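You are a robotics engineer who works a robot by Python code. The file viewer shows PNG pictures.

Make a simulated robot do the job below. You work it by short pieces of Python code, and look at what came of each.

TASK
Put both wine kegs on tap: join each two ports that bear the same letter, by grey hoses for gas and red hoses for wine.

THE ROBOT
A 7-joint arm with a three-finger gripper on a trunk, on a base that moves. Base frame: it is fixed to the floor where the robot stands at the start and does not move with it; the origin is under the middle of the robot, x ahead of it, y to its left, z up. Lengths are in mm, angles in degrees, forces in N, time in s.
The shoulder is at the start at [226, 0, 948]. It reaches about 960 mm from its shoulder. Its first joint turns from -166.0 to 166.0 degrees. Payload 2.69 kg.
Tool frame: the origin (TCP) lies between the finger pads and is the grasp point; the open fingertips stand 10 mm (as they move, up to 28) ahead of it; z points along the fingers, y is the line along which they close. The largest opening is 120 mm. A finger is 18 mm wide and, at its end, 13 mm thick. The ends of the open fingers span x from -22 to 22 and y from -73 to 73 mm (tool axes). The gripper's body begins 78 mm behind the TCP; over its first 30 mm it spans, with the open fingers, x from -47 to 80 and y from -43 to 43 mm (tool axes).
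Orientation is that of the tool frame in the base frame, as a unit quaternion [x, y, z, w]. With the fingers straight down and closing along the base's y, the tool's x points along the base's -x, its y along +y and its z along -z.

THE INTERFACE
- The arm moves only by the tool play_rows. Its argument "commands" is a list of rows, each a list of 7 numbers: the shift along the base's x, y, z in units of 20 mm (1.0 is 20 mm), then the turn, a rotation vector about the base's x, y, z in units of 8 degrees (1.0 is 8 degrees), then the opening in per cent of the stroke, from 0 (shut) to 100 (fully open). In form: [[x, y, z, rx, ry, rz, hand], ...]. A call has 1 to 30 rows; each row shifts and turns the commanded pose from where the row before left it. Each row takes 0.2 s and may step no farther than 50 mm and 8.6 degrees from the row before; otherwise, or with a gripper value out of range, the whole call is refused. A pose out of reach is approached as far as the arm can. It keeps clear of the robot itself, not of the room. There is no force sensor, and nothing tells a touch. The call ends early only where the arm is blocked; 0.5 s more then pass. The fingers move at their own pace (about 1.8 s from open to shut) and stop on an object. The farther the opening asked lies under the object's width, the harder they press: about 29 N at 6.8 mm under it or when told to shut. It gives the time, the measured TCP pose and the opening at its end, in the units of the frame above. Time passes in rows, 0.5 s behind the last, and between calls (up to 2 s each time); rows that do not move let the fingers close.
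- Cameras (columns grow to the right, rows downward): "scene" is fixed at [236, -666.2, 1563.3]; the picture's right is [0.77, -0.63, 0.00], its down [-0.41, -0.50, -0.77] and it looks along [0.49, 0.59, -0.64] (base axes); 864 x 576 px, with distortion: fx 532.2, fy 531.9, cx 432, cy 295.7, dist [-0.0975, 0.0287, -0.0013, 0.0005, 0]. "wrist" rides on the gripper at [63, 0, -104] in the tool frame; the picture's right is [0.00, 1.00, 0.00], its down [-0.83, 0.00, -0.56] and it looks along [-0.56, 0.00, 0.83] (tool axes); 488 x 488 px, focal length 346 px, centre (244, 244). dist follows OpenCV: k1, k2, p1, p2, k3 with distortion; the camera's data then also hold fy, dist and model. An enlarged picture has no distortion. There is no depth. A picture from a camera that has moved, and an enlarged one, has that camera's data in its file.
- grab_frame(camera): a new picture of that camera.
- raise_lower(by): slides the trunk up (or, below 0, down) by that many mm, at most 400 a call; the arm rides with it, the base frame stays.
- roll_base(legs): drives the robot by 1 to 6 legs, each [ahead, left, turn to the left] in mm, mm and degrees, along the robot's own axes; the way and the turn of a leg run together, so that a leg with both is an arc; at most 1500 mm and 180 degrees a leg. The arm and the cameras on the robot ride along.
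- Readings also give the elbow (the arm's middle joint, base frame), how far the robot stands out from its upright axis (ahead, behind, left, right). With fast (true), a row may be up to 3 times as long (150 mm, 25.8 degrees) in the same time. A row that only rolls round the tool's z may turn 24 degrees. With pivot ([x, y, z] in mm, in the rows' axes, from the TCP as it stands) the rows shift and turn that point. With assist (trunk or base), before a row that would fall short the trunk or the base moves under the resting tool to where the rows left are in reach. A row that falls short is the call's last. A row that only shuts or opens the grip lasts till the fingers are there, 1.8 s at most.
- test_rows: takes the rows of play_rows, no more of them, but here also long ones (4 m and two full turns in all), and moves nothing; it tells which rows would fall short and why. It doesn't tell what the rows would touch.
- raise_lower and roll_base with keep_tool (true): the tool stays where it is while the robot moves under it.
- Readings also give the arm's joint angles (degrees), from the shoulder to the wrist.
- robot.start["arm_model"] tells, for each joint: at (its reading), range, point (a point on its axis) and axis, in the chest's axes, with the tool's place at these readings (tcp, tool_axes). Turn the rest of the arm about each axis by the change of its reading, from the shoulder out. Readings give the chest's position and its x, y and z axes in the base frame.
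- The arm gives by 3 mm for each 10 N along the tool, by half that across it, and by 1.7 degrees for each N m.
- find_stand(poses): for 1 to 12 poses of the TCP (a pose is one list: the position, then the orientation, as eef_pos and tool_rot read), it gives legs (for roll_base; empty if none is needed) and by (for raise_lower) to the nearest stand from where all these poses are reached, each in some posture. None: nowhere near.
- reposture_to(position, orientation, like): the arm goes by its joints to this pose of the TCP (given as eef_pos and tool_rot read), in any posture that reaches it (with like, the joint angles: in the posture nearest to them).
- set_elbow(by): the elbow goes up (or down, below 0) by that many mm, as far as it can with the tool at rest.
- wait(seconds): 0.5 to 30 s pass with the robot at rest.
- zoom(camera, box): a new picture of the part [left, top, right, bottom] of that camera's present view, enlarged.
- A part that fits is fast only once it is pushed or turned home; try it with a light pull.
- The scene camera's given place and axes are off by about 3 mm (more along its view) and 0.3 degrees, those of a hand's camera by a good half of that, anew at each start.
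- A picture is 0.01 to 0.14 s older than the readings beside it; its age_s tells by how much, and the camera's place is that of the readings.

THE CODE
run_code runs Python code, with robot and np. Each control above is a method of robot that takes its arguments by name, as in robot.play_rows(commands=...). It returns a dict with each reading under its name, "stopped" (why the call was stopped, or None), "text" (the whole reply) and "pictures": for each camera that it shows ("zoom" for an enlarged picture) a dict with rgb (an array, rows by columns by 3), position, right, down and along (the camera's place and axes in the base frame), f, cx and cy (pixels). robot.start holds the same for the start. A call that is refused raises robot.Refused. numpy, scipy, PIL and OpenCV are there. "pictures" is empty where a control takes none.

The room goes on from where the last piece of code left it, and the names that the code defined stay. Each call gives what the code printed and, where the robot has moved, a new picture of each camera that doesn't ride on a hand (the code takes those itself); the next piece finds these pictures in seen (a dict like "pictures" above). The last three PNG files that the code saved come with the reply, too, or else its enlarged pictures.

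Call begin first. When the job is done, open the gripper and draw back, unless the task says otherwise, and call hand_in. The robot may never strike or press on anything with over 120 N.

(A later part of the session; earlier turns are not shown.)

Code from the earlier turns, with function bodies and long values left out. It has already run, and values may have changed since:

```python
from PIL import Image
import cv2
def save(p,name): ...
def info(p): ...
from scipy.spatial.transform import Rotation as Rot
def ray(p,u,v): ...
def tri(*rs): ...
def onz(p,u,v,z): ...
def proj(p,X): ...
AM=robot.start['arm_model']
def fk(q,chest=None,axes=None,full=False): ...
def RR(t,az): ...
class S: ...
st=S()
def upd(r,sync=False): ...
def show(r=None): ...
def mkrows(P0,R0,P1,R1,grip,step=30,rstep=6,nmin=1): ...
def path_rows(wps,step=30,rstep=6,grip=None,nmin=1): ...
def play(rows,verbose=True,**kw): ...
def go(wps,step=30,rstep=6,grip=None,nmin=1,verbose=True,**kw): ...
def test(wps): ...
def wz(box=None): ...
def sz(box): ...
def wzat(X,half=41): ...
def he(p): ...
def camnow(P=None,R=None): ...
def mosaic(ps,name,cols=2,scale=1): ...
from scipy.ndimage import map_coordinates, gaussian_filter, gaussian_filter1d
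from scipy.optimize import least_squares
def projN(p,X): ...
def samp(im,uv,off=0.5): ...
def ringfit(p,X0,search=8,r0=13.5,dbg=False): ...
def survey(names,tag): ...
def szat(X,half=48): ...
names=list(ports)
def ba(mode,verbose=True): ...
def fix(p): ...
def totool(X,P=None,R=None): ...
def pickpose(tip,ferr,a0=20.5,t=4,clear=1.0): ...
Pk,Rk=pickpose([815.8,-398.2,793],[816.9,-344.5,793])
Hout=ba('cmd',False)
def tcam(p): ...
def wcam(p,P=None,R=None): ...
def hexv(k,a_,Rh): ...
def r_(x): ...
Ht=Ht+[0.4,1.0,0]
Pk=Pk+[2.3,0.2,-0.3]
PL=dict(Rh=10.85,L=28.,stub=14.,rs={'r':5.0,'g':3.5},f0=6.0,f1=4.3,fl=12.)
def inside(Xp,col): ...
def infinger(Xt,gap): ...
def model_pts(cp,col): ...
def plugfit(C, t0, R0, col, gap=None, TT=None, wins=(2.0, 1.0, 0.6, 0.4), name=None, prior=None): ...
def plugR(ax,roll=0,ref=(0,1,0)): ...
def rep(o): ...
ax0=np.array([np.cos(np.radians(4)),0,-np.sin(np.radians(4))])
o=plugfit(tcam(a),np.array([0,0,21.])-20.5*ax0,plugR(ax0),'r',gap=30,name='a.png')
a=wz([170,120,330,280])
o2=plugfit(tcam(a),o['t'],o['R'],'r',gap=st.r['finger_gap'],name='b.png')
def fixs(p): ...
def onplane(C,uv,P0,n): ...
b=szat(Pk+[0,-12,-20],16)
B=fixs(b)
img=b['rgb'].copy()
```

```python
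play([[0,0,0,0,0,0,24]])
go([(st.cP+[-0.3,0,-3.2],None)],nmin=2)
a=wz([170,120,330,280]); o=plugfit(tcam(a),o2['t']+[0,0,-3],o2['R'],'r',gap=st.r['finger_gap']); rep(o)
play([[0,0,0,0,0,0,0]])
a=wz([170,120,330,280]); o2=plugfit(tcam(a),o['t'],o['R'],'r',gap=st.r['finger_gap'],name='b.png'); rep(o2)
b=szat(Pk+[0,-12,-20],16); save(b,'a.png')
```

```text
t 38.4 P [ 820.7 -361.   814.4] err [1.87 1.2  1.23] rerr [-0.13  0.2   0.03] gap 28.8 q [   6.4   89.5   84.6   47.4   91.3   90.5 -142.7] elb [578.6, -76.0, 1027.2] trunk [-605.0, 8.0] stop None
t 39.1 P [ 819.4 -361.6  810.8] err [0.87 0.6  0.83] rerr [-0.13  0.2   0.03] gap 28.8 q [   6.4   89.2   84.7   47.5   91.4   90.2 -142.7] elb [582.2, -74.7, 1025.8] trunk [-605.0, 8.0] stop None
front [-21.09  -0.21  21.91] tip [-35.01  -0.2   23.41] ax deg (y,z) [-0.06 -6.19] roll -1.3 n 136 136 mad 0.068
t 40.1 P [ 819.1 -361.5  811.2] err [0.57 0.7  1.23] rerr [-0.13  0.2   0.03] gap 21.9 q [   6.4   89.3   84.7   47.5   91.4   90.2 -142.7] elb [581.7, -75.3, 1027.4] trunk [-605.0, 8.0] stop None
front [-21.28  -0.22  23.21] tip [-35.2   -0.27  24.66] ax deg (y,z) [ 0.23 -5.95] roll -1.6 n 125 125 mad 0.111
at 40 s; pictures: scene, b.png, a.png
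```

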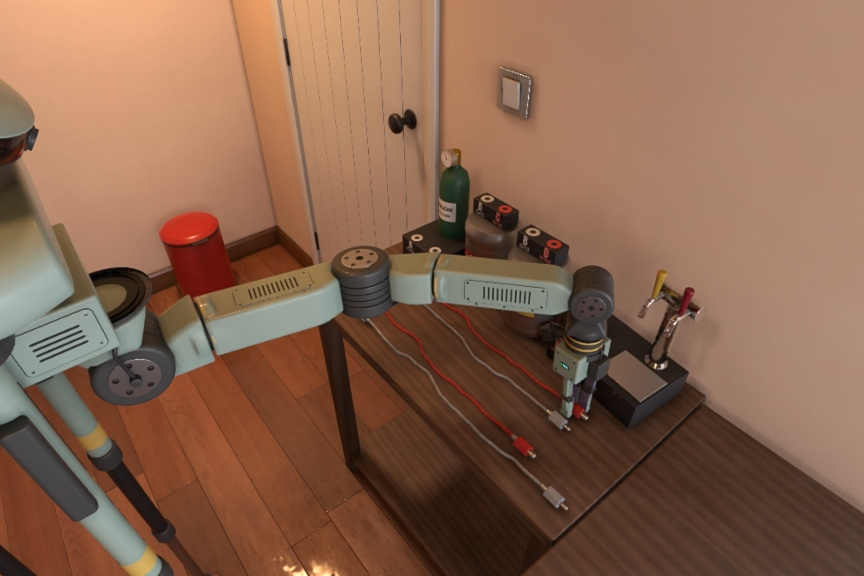

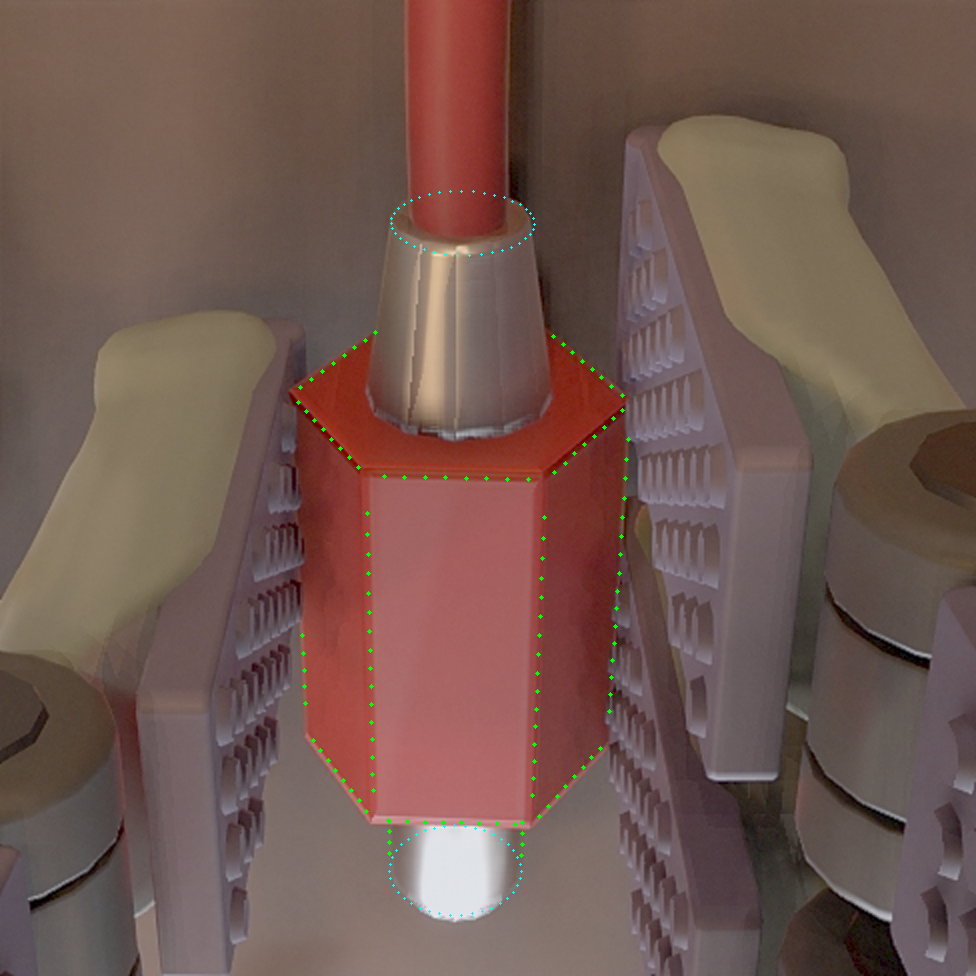

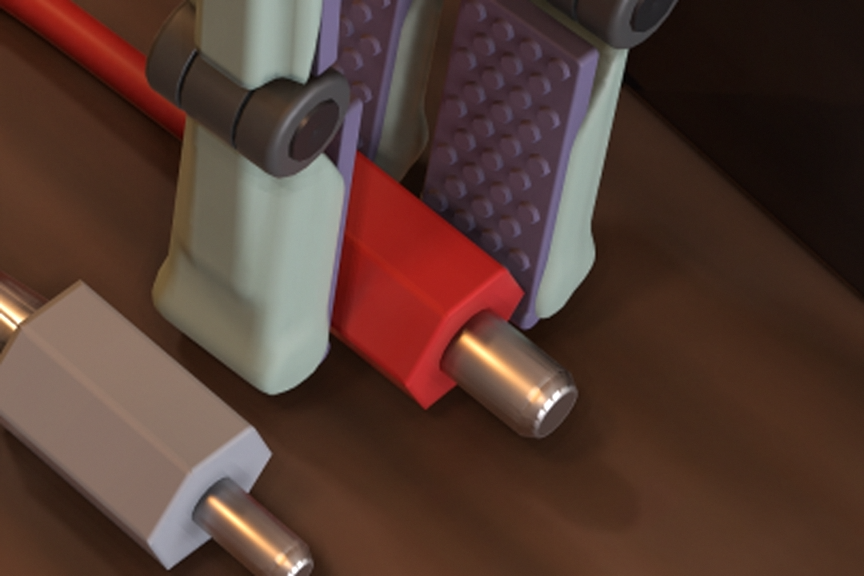

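```python
TZ=780.3
IH=o2
wps=[(st.cP+[0,0,30],None),([812,-385,900],RR(70,80)),([812,-385,950],RR(40,50)),([830,-330,950],RR(12,10))]
test(wps)
go(wps[:1],step=10)
go(wps[1:3],step=20,rstep=5)
a=wz([170,120,330,280]); o2=plugfit(tcam(a),IH['t'],IH['R'],'r',gap=st.r['finger_gap']); rep(o2)
save(wz(),'a.png'); save(sz([330,190,690,480]),'b.png')
```

```text
would fall short: row 2, 3 (row 2: the arm is stretched; short by 22.0 mm and 9.0 degrees; another posture of the arm reaches the last pose; with assist the robot looks for a place from which the rows are in reach)
t 41.1 P [ 818.3 -360.9  841.3] err [-0.23  1.3   1.33] rerr [-0.13  0.2   0.03] gap 21.9 q [   6.7   91.7   83.8   46.8   90.3   92.5 -142.6] elb [577.2, -75.2, 1039.9] trunk [-605.0, 8.0] stop None
t 42.6 P [ 815.1 -375.4  880.4] err [  3.1   9.6 -69.6] rerr [-35.74  15.04  31.71] gap 21.9 q [  30.4   96.8   92.2   11.3   96.6  102.5 -123.3] elb [516.4, -210.9, 1070.2] trunk [-605.0, 8.0] stop None
front [-21.24  -0.22  23.09] tip [-35.17  -0.3   24.5 ] ax deg (y,z) [ 0.35 -5.8 ] roll -1.7 n 123 125 mad 0.102
at 43 s; pictures: scene, a.png, b.png
```

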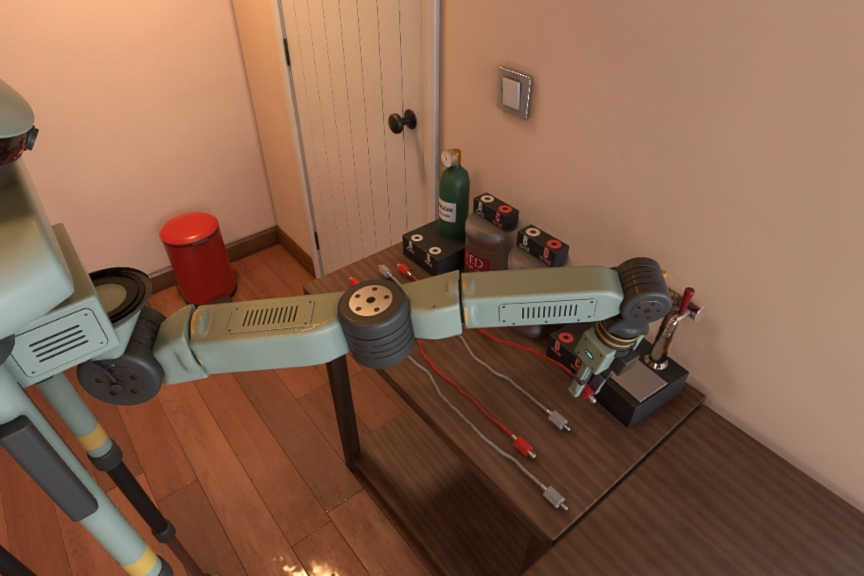

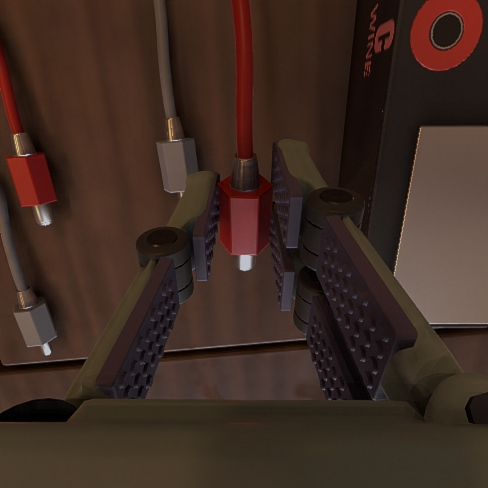

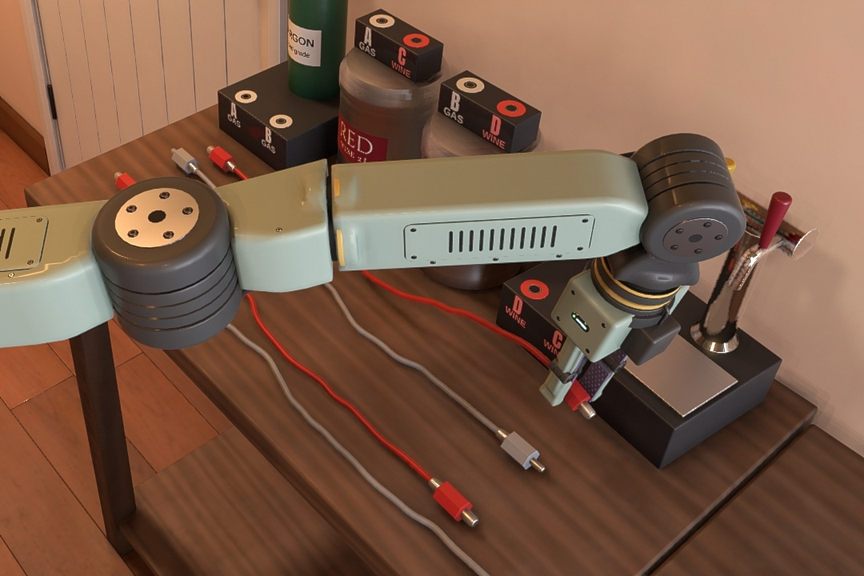

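```python
print(st.r['text'][:400])
upd(st.r,True); st.cP=st.cP-[0.5,0.5,0.8]
_play=play
def play(rows,verbose=True,**kw):
    for i in range(0,len(rows),30):
        r=_play(rows[i:i+30],False,**kw)
        e=np.linalg.norm(st.P-st.cP); er=np.degrees(Rot.from_matrix(st.R@st.cR.T).magnitude())
        if e>10 or er>4 or not r['text'].startswith('time_s'):
            print('NOTE',r['text'][:300]); show()
            if e>10 or er>4: upd(r,True); raise RuntimeError('fell short')
    if verbose: show()
    return r
def ok(wps):
    rows=path_rows(wps,step=1000,rstep=90)
    t=robot.test_rows(commands=rows)['text']
    if not t.startswith('every row'): print(t); return False
    return True
def go(wps,step=30,rstep=6,grip=None,nmin=1,verbose=True,**kw):
    if not ok(wps): raise RuntimeError('not in reach')
    return play(path_rows(wps,step,rstep,grip,nmin),verbose,**kw)
go([([805,-385,920],RR(70,40)),([805,-385,950],RR(40,15)),([810,-370,950],RR(12,0))],step=20,rstep=5)
a=wz([170,120,330,280]); o2=plugfit(tcam(a),IH['t'],IH['R'],'r',gap=st.r['finger_gap']); rep(o2)
save(wz(),'a.png'); save(sz([330,190,690,480]),'b.png')
```

```text
time_s: 42.6
eef_pos: [815.1, -375.4, 880.4]
tool_rot: [0.744, 0.66, 0.079, -0.065]
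finger_gap: 21.9
joint angles: [30.4, 96.8, 92.2, 11.3, 96.6, 102.5, -123.3]
elbow: [516.4, -210.9, 1070.2]
out of reach, approached as far as the arm can: row 5 (row 5: the arm is stretched; short by 11.0 mm and 4.0 degrees)
joints allow a turn about the tool's z of: [300.0, -50.0]
trunk travel left (down, up): [-
t 47.8 P [ 808.9 -369.4  951.4] err [-1.1  0.6  1.4] rerr [ 0.22 -0.23 -0.27] gap 22.2 q [   1.7  112.   114.7  101.1  149.1   87.6 -116.8] elb [562.0, -44.6, 1150.7] trunk [-605.0, 8.0] stop None
front [-20.56   0.01  21.82] tip [-34.5    0.07  23.03] ax deg (y,z) [-0.27 -4.95] roll -2.8 n 133 136 mad 0.081
at 48 s; pictures: scene, a.png, b.png
```

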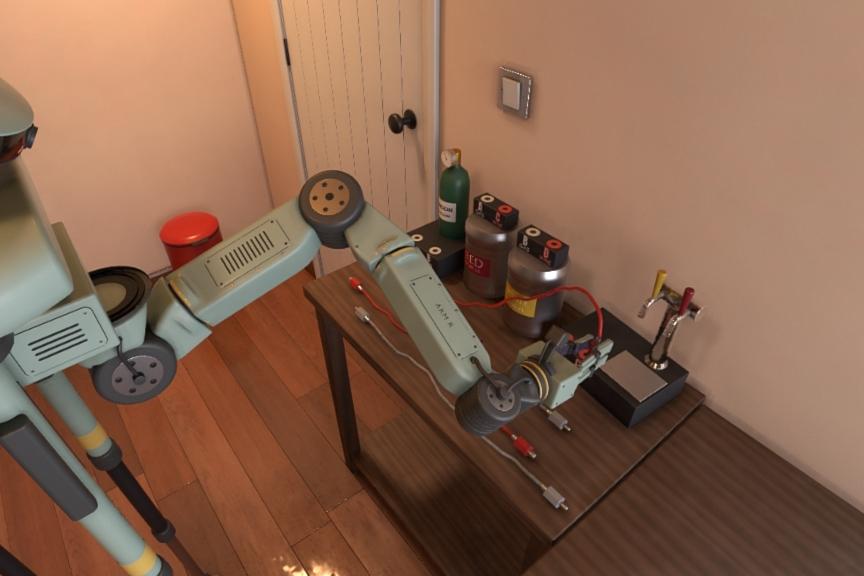

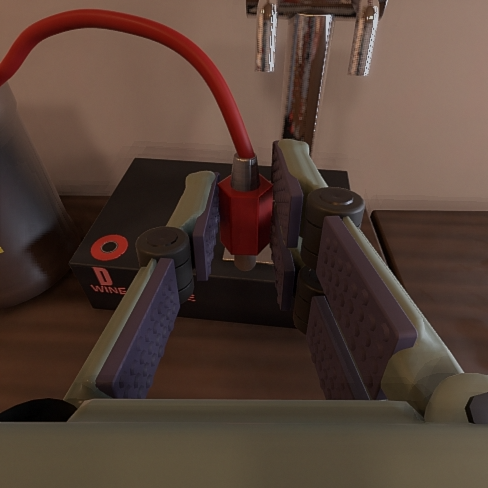

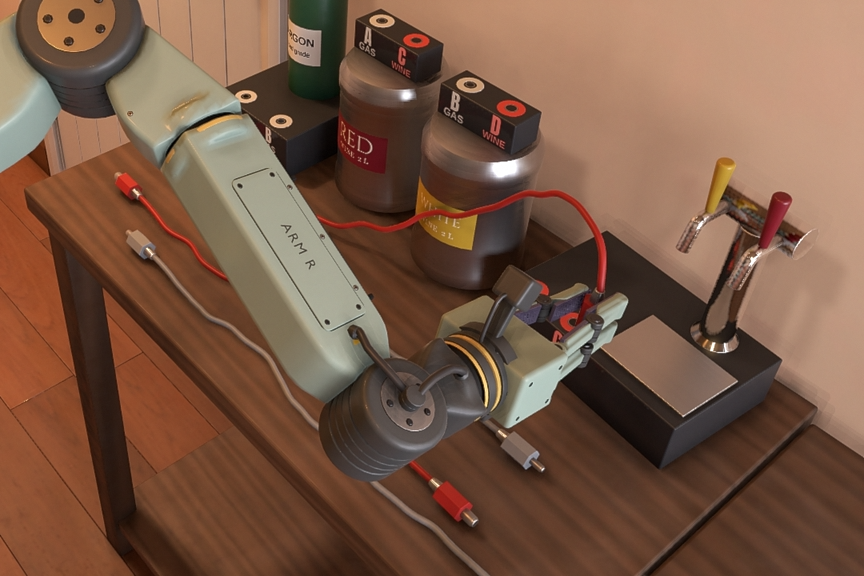

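```python
PC={n:Hout[0][n].copy() for n in names}
IH=o2
def inspose(port,h,R,tip): return np.array(port)+[0,0,h]-R@tip
Ri=RR(4,0)
Ph=inspose(PC['tD'],25,Ri,IH['tip'])
go([(Ph+[-25,0,35],Ri),(Ph,Ri)],step=15)
def wzt(Xt,half):
    u,v=proj(tcam(dict(f=346.2,cx=244.,cy=244.,rgb=None)),Xt); u=np.clip(u,half,488-half); v=np.clip(v,half,488-half); return wz([u-half,v-half,u+half,v+half])
def ringnow(n,X0=None,search=4,pic=None):
    X0=PC[n] if X0 is None else X0
    p=pic or wzt(st.cR.T@(X0-st.cP),41); C=wcam(p); g=ringfit(C,X0,search=search,r0=13.9)
    if g is None: return None,p
    Xs=C['position']+(g['X']-C['position'])*13.88/g['r']
    g['Xs']=Xs; print(n,'on plane',g['X'],'r',round(g['r'],3),'n',g['n'],'by size',Xs); return g,p
g,p=ringnow('tD'); 
a=wz([170,135,330,295]); o2=plugfit(tcam(a),IH['t'],IH['R'],'r',gap=st.r['finger_gap'],name='b.png'); rep(o2); print('tip world',st.cP+st.cR@o2['tip'])
mosaic([wz(),p],'a.png')
```

```text
t 50.5 P [ 886.  -263.   899.8] err [-0.2   0.64  0.57] rerr [ 0.41 -0.35  0.07] gap 22.2 q [  -5.7  111.8  129.7  100.9  164.4   80.1 -130.4] elb [571.8, 4.4, 1143.4] trunk [-605.0, 8.0] stop None
tD on plane [ 906.4  -265.35  838.21] r 13.747 n 90 by size [ 907.56 -265.37  836.94]
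front [-20.8   -0.07  21.88] tip [-34.76   0.01  22.96] ax deg (y,z) [-0.37 -4.43] roll -2.4 n 126 126 mad 0.105
tip world [ 906.67 -263.65  862.96]
at 51 s; pictures: scene, b.png, a.png
```

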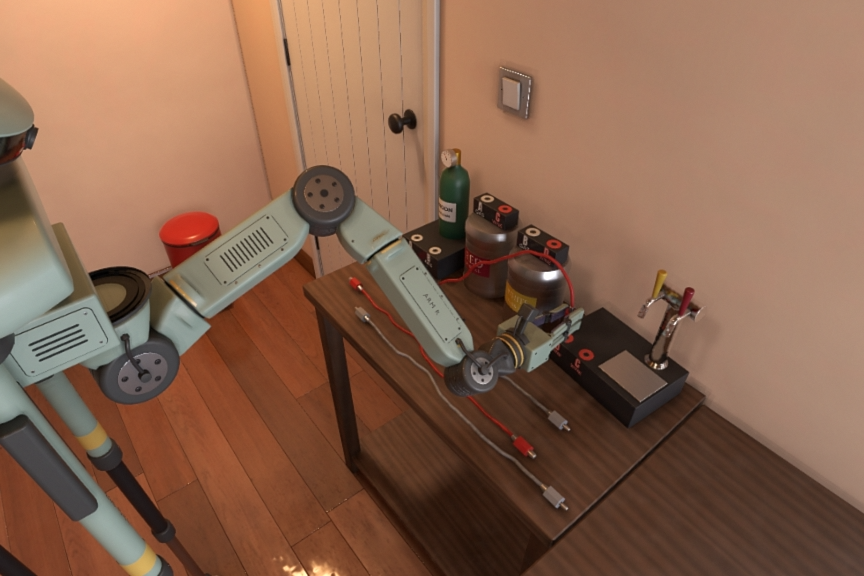

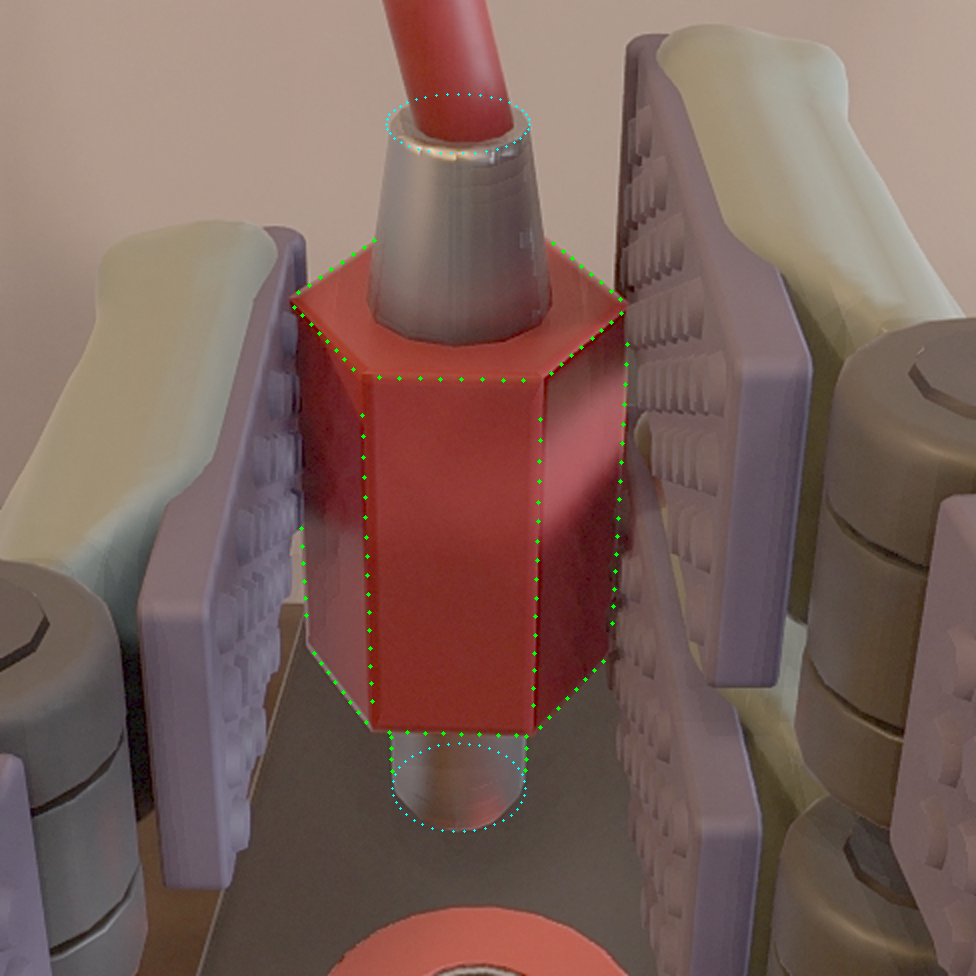

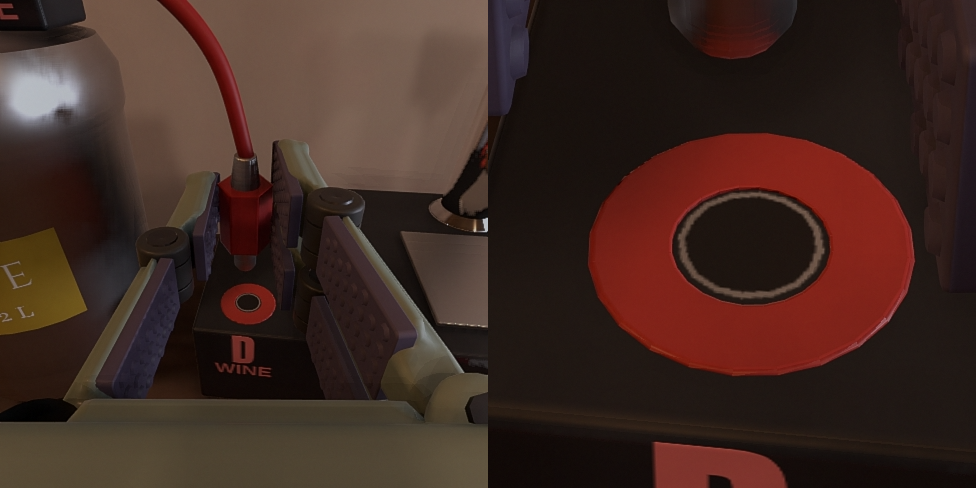

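```python
LIM=np.array(AM['range'])
def ik(P,R,q0,chest,wq=0.02):
    def res(q):
        p,r=fk(q,chest); return np.concatenate([p-P,np.degrees(Rot.from_matrix(r@R.T).as_rotvec())*3,(q-q0)*wq])
    s=least_squares(res,q0); return s.x,np.linalg.norm(s.fun[:6])
def ikel(P,R,q0,chest,ez):
    def res(q):
        p,r,pts=fk(q,chest,full=True); return np.concatenate([p-P,np.degrees(Rot.from_matrix(r@R.T).as_rotvec())*3,[pts[3][2]-ez]])
    s=least_squares(res,q0); return s.x,np.linalg.norm(s.fun),fk(s.x,chest,full=True)[2][3]
ch=np.array(st.r['chest position']); print(ch)
for az in (-20,0,20):
    R=RR(4,az); P=inspose(PC['tD'],-14,R,IH['tip'])
    for dz in (0,-80):
        for ez in (1000,1050,1100,1140):
            q,e,el=ikel(P,R,st.q,ch+[0,0,dz],ez+dz*0.5); print(az,dz,q.round(),round(e,1),el.round())
```

```text
[ 126.1    0.6 1030.4]
-20 0 [ -29.   87.  111.  104.  196.   57. -110.] 0.0 [ 556.  145. 1000.]
-20 0 [ -25.   96.  118.  104.  194.   60. -121.] 0.0 [ 565.  125. 1050.]
-20 0 [ -19.  105.  127.  104.  191.   62. -133.] 0.0 [ 569.   91. 1100.]
-20 0 [ -12.  112.  137.  104.  189.   64. -143.] 0.0 [ 567.   51. 1140.]
-20 -80 [ -31.   93.  103.  108.  185.   57. -103.] 0.0 [552. 157. 960.]
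-20 -80 [ -28.  101.  110.  108.  185.   58. -114.] 0.0 [ 554.  141. 1010.]
-20 -80 [ -24.  110.  118.  108.  184.   58. -125.] 0.0 [ 552.  114. 1060.]
-20 -80 [ -19.  118.  127.  108.  182.   59. -136.] 0.0 [ 545.   81. 1100.]
0 0 [ -16.   87.  110.   98.  184.   83. -109.] 0.0 [ 580.   69. 1000.]
0 0 [ -12.   96.  118.   98.  177.   83. -119.] 0.0 [ 584.   47. 1050.]
0 0 [  -6.  105.  129.   98.  170.   82. -129.] 0.0 [ 581.   12. 1100.]
0 0 [   1.  112.  140.   98.  162.   79. -139.] 0.0 [ 569.  -30. 1140.]
0 -80 [ -18.   93.  103.  102.  178.   83. -103.] 0.0 [579.  81. 960.]
0 -80 [ -16.  102.  111.  102.  171.   82. -112.] 0.0 [ 577.   64. 1010.]
0 -80 [ -11.  111.  120.  102.  165.   80. -122.] 0.0 [ 569.   37. 1060.]
0 -80 [  -5.  118.  130.  102.  159.   77. -131.] 0.0 [ 555.    4. 1100.]
20 0 [  -2.   87.  110.   83.  173.  100. -111.] 0.0 [ 586.  -21. 1000.]
20 0 [   2.   96.  121.   83.  160.   98. -121.] 0.0 [ 584.  -44. 1050.]
20 0 [  10.  105.  135.   83.  146.   92. -131.] 0.0 [ 571.  -83. 1100.]
20 0 [  21.  113.  154.   83.  132.   84. -141.] 0.0 [ 542. -136. 1140.]
20 -80 [  -4.   93.  104.   88.  169.  101. -105.] 0.0 [588.  -8. 960.]
20 -80 [  -1.  102.  114.   88.  158.   99. -114.] 0.0 [ 582.  -26. 1010.]
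20 -80 [   5.  111.  127.   88.  146.   94. -124.] 0.0 [ 566.  -56. 1060.]
20 -80 [  13.  119.  142.   88.  134.   87. -132.] 0.0 [ 541.  -96. 1100.]
at 51 s; pictures: none, as the robot has not moved
```

```python
IH=o2; PC['tD']=np.array([907.4,-265.3,837.1])
Ri=RR(4.2,20)
Ph=inspose(PC['tD'],25,Ri,IH['tip'])
go([(Ph,Ri)],step=10,rstep=4)
def meas(n,col,name=None,search=4):
    global IH
    g,p=ringnow(n,search=search)
    a=wz([170,135,330,295]); o=plugfit(tcam(a),IH['t'],IH['R'],col,gap=st.r['finger_gap'],name=name); rep(o); IH=o
    tw=st.cP+st.cR@o['tip']; print('tip world',tw,'axis world',np.degrees(st.cR@o['ax'])[:2], 'tip-port',tw-g['Xs'] if g else None)
    return g,p,o
g,p,o=meas('tD','r')
PC['tD']=g['Xs']
go([(inspose(PC['tD'],8,Ri,IH['tip']),Ri)],step=6)
g,p,o=meas('tD','r',name='b.png')
mosaic([wz(),p],'a.png')
```

```text
t 52.9 P [ 886.3 -273.1  900. ] err [-1.97 -0.85  1.55] rerr [ 0.36 -0.19 -0.05] gap 22.2 q [   5.   105.6  127.    85.9  149.9   95.1 -124.4] elb [577.8, -59.8, 1109.2] trunk [-605.0, 8.0] stop None
tD on plane [ 908.83 -264.41  837.1 ] r 13.918 n 90 by size [ 908.52 -264.52  837.46]
front [-21.04  -0.23  22.13] tip [-35.01  -0.23  23.05] ax deg (y,z) [ 0.   -3.79] roll -2.3 n 125 125 mad 0.076
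tip world [ 907.39 -265.04  861.85] axis world [0.39 0.14] tip-port [-1.13 -0.52 24.39]
t 54.4 P [ 886.5 -271.1  882.6] err [-2.91  0.63  0.54] rerr [ 0.35 -0.19 -0.21] gap 22.2 q [   5.4  103.8  127.8   84.9  151.    95.  -125.3] elb [577.0, -62.6, 1095.2] trunk [-605.0, 8.0] stop None
tD on plane [ 909.32 -264.2   837.46] r 13.935 n 80 by size [ 908.87 -264.36  837.91]
front [-21.07  -0.27  22.16] tip [-35.04  -0.29  23.07] ax deg (y,z) [ 0.08 -3.72] roll -2.2 n 125 125 mad 0.072
tip world [ 908.52 -264.46  845.42] axis world [0.48 0.09] tip-port [-0.35 -0.1   7.51]
at 54 s; pictures: scene, b.png, a.png
```

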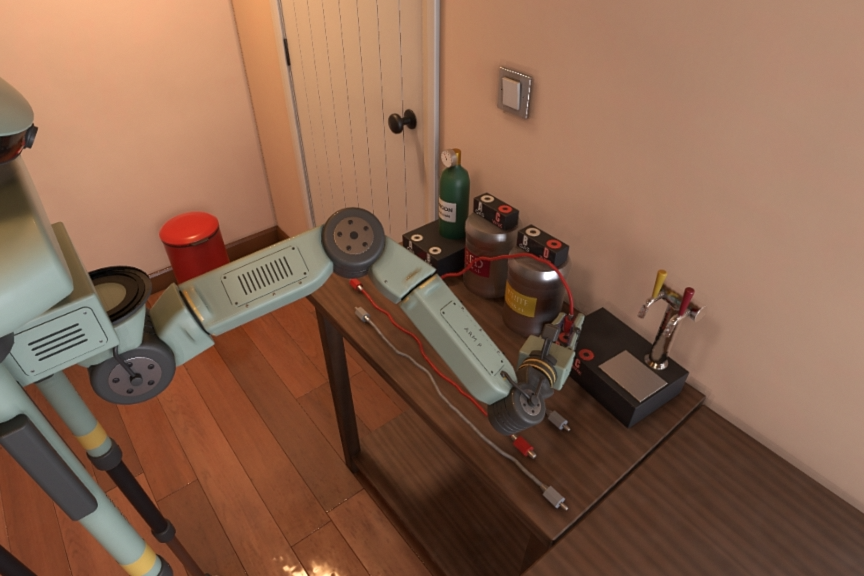

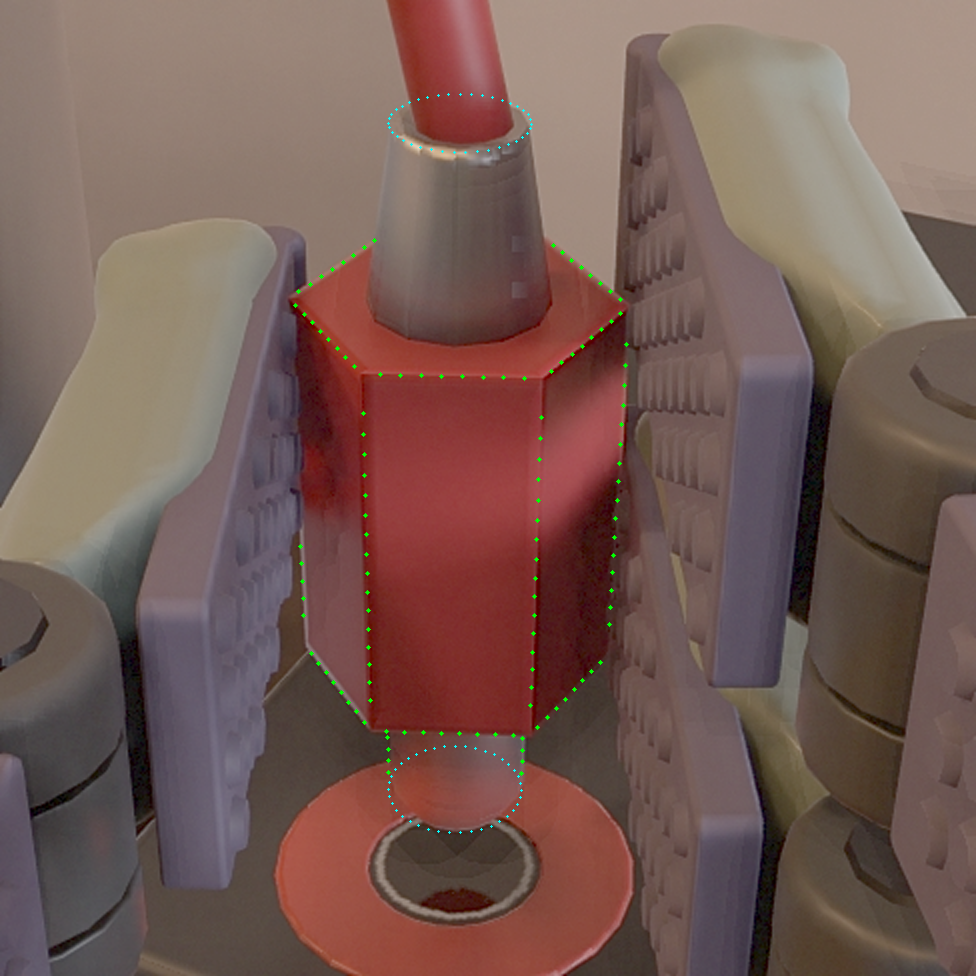

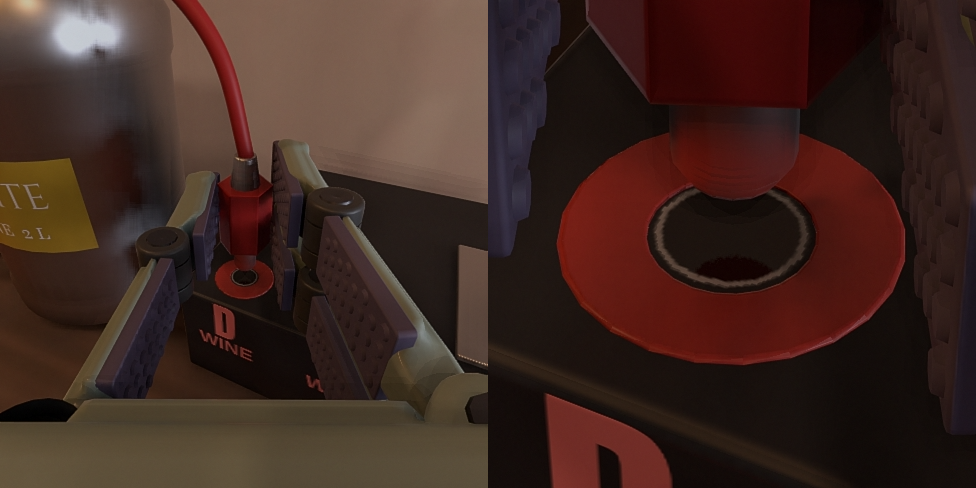

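```python
PC['tD']=g['Xs']
go([(inspose(PC['tD'],2,Ri,IH['tip']),Ri)],step=3)
g,p,o=meas('tD','r',search=2); p1=p
go([(inspose(PC['tD'],-4,Ri,IH['tip']),Ri)],step=2)
g,p,o=meas('tD','r',name='b.png',search=2)
mosaic([p1,p],'a.png')
```

```text
t 55.1 P [ 888.2 -270.8  878.3] err [-1.55  0.83  1.75] rerr [ 0.36 -0.19 -0.05] gap 21.7 q [   5.5  103.2  128.1   84.6  151.3   95.  -125.7] elb [575.9, -61.4, 1088.7] trunk [-605.0, 8.0] stop None
tD on plane [ 908.69 -264.94  837.91] r 13.868 n 63 by size [ 908.78 -264.91  837.82]
front [-21.05  -0.23  22.08] tip [-35.03  -0.21  22.99] ax deg (y,z) [-0.07 -3.69] roll -2.8 n 124 124 mad 0.059
tip world [ 908.81 -264.46  839.93] axis world [0.45 0.24] tip-port [0.03 0.44 2.11]
t 56.1 P [ 888.1 -272.   873.1] err [-1.71 -0.48  2.58] rerr [ 0.18 -0.14 -0.21] gap 21.7 q [   5.7  102.6  128.3   84.3  151.6   95.  -126. ] elb [578.1, -60.8, 1088.8] trunk [-605.0, 8.0] stop None
tD on plane [ 907.79 -264.77  837.91] r 13.69 n 52 by size [ 909.34 -264.21  836.49]
front [-21.12  -0.33  22.03] tip [-35.1   -0.42  22.81] ax deg (y,z) [ 0.34 -3.18] roll -2.3 n 126 126 mad 0.079
tip world [ 908.62 -264.23  833.85] axis world [1.07 0.03] tip-port [-0.71 -0.02 -2.63]
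at 56 s; pictures: scene, b.png, a.png
```

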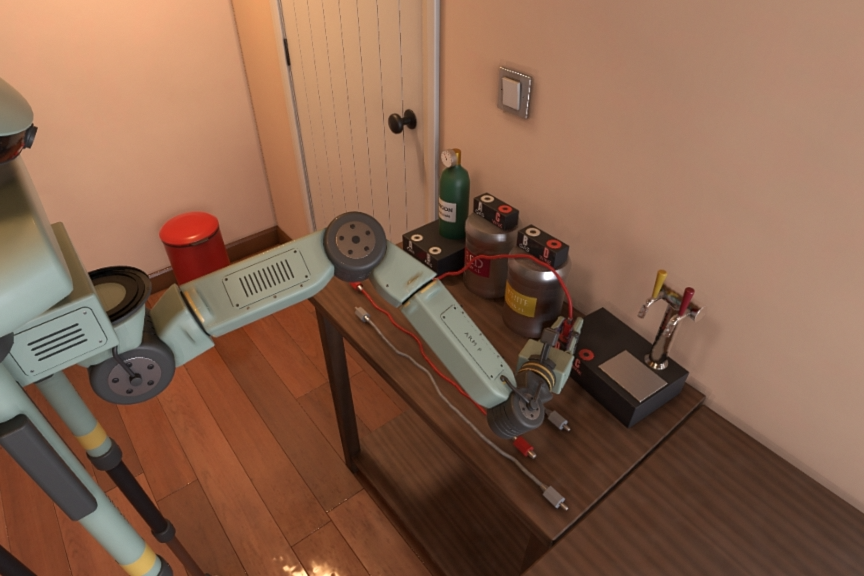

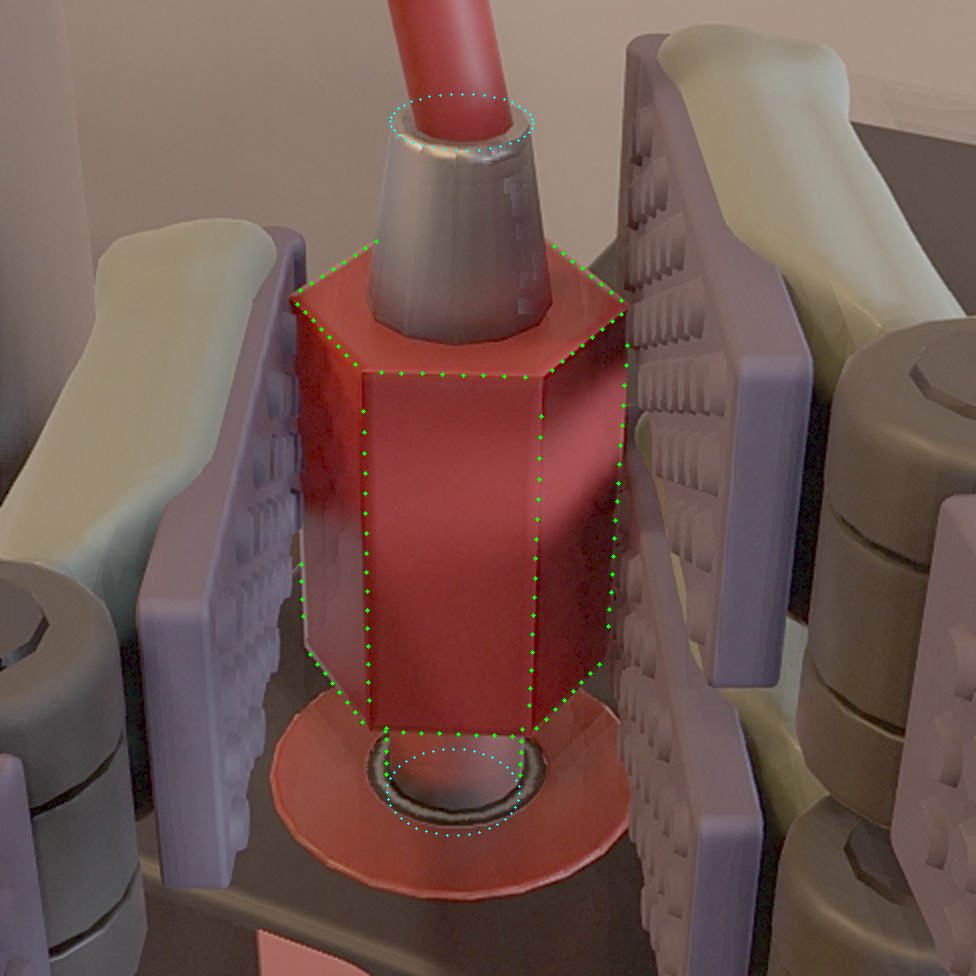

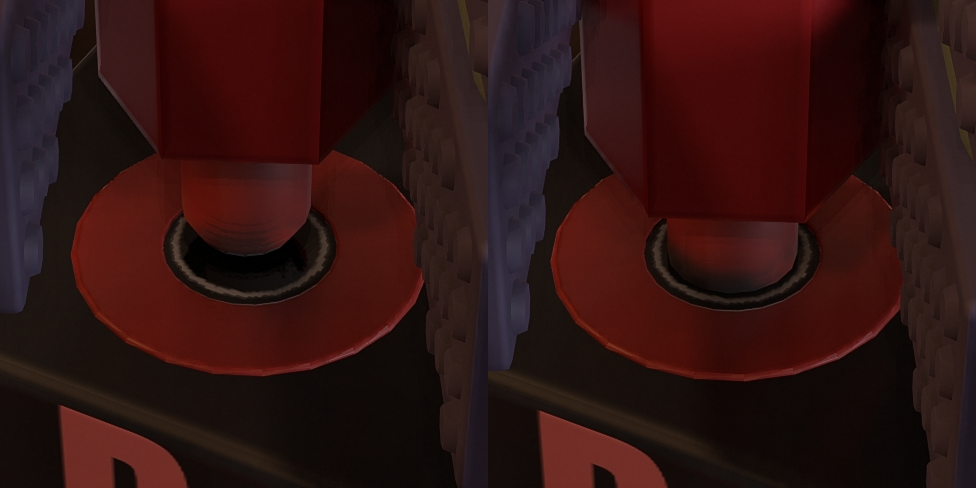

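```python
def depth(n,col):
    # port centre from the ring's visible arc, with the ring's radius held fixed
    global IH
    a=wz([170,135,330,295]); o=plugfit(tcam(a),IH['t'],IH['R'],col,gap=st.r['finger_gap']); IH=o
    fw=st.cP+st.cR@o['t']
    p=wzt(o['t']+[-6,0,0],41); C=wcam(p); best=None
    im=gaussian_filter(p['rgb'][...,0].astype(float),1.0)
    v=C['position'][:2]-fw[:2]; ph=np.arctan2(v[1],v[0]); ang=ph+np.radians(np.linspace(-50,50,41)); U=np.stack([np.cos(ang),np.sin(ang),0*ang],-1)
    ds=np.arange(-1,18,0.05); sc=[]
    for d in ds:
        c=fw-[0,0,d]; sc.append(np.nanmean(np.clip(samp(im,projN(C,c+U*13.6))-samp(im,projN(C,c+U*14.2)),-10,60)))
    d=ds[int(np.nanargmax(sc))]
    print('front(tool)',o['t'],'ax',np.degrees(np.arcsin(o['ax'][1:])),'gap body-ring',round(d,2),'cmd gap',round(fw[2]-PC[n][2],2),'score',round(np.nanmax(sc),1))
    return d,p
ps=[]
d,p=depth('tD','r')
for h in (-8,-12,-15):
    go([(inspose(PC['tD'],h,Ri,o['tip']),Ri)],step=2)
    d,p=depth('tD','r'); ps.append(p)
mosaic(ps+[wz()],'a.png')
```

```text
front(tool) [-21.08  -0.33  21.98] ax [ 0.34 -3.19] gap body-ring 10.85 cmd gap 9.98 score 59.9
t 56.8 P [ 887.3 -271.3  868.1] err [-2.75  0.35  1.52] rerr [ 0.28 -0.2  -0.12] gap 21.7 q [   5.9  102.1  128.5   83.9  151.9   95.  -126.1] elb [577.2, -65.4, 1084.8] trunk [-605.0, 8.0] stop None
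front(tool) [-21.07  -0.38  22.12] ax [ 0.45 -3.38] gap body-ring 6.8 cmd gap 6.04 score 59.1
t 57.4 P [ 888.4 -271.2  867.2] err [-1.65  0.45  4.62] rerr [ 0.34 -0.52  0.04] gap 21.7 q [   6.   101.7  128.7   83.6  152.2   95.2 -126.4] elb [577.3, -65.8, 1082.6] trunk [-605.0, 8.0] stop None
front(tool) [-20.9   -0.26  21.62] ax [ 0.12 -3.27] gap body-ring 4.8 cmd gap 2.25 score 56.8
t 57.9 P [ 886.5 -272.5  865.8] err [-3.55 -0.85  6.22] rerr [ 0.36 -0.68 -0.12] gap 21.7 q [   6.1  101.6  128.8   83.4  152.4   95.3 -126.4] elb [577.9, -64.0, 1083.3] trunk [-605.0, 8.0] stop None
front(tool) [-20.82  -0.25  21.46] ax [ 0.14 -3.25] gap body-ring 3.95 cmd gap -0.66 score 57.2
at 58 s; pictures: scene, a.png
```

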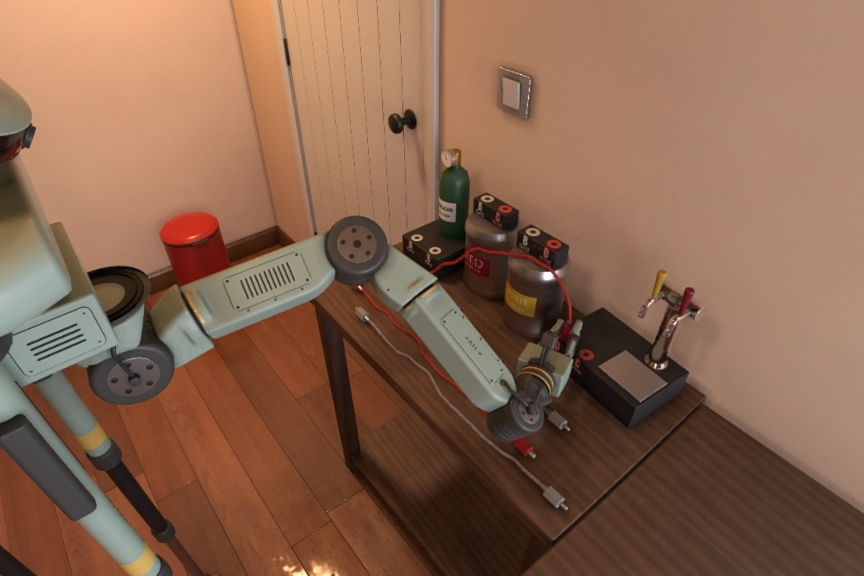

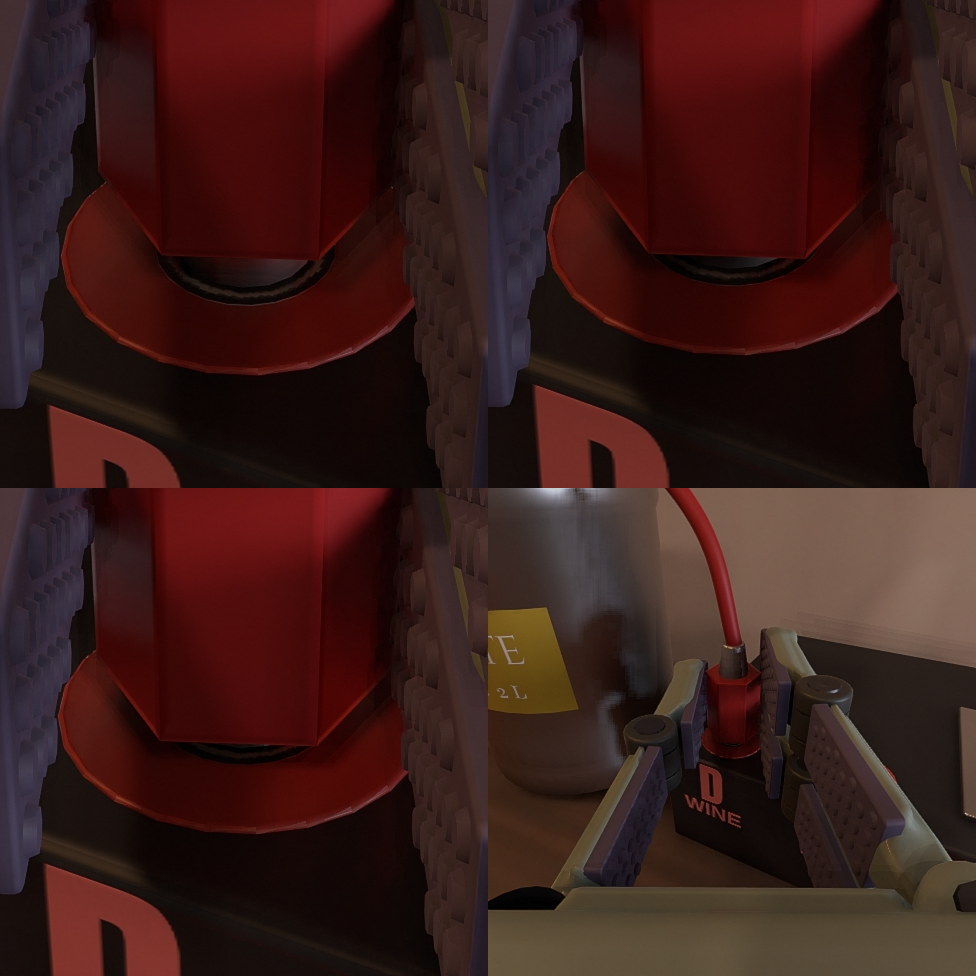

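```python
ps=[]
for i in range(3):
    go([(st.cP+[0,0,-1.5],None)],step=2)
    d,p=depth('tD','r'); ps.append(p)
    if d<1.8: break
mosaic(ps+[wz()],'a.png')
```

```text
t 58.5 P [ 887.2 -271.9  864. ] err [-2.85 -0.25  5.92] rerr [ 0.29 -0.69 -0.04] gap 21.7 q [   6.2  101.4  128.9   83.3  152.5   95.3 -126.6] elb [577.9, -65.8, 1078.9] trunk [-605.0, 8.0] stop None
front(tool) [-20.6   -0.22  21.18] ax [ 0.03 -3.46] gap body-ring 1.3 cmd gap -1.92 score 50.0
at 58 s; pictures: scene, a.png
```

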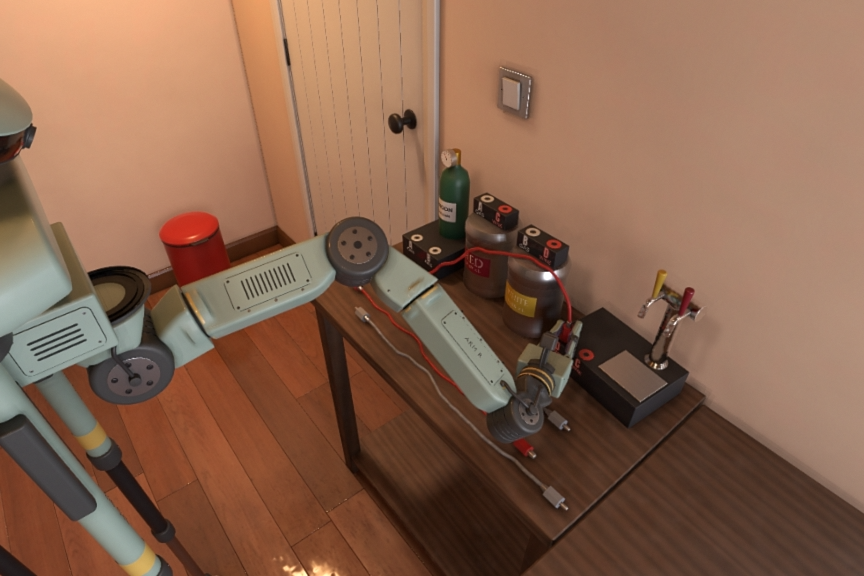

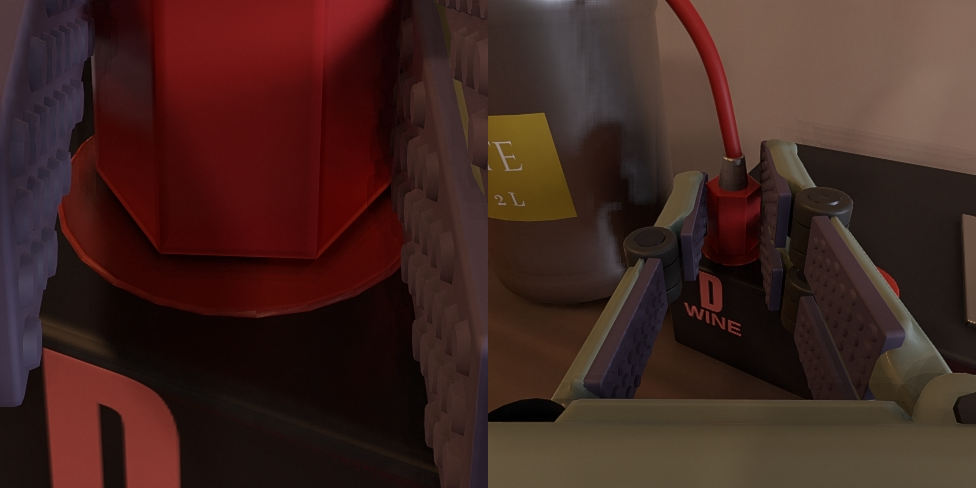

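```python
go([(st.cP+[0,0,3.0],None)],step=2)
d,p0=depth('tD','r')
play([[0,0,0,0,0,0,23]])
d,p1=depth('tD','r')
go([(st.cP+[0,0,3.0],None)],step=2)
IH['t']=IH['t']+[-3,0,0]
d,p2=depth('tD','r')
mosaic([p0,p1,p2,wz()],'a.png')
```

```text
t 58.9 P [ 887.3 -271.9  864. ] err [-2.75 -0.25  2.92] rerr [ 0.33 -0.52 -0.12] gap 21.7 q [   6.1  101.5  128.8   83.4  152.3   95.2 -126.4] elb [579.9, -67.3, 1081.7] trunk [-605.0, 8.0] stop None
front(tool) [-20.61  -0.23  21.21] ax [ 0.06 -3.46] gap body-ring 1.35 cmd gap 1.06 score 45.4
t 59.7 P [ 888.7 -271.5  864.8] err [-1.35  0.15  3.72] rerr [ 0.26 -0.53 -0.04] gap 27.6 q [   6.   101.5  128.8   83.4  152.4   95.2 -126.6] elb [579.9, -67.3, 1081.7] trunk [-605.0, 8.0] stop None
front(tool) [-20.91   0.47  20.5 ] ax [ 0.36 -2.72] gap body-ring 1.35 cmd gap 0.82 score 50.2
t 60.4 P [ 889.2 -271.   866.6] err [-0.85  0.65  2.52] rerr [ 0.33 -0.44  0.05] gap 27.6 q [   5.9  101.7  128.6   83.5  152.2   95.  -126.2] elb [578.8, -63.8, 1080.8] trunk [-605.0, 8.0] stop None
front(tool) [-23.03  -0.44  20.3 ] ax [ 0.32 -3.14] gap body-ring 1.3 cmd gap 1.72 score 56.5
at 60 s; pictures: scene, a.png
```

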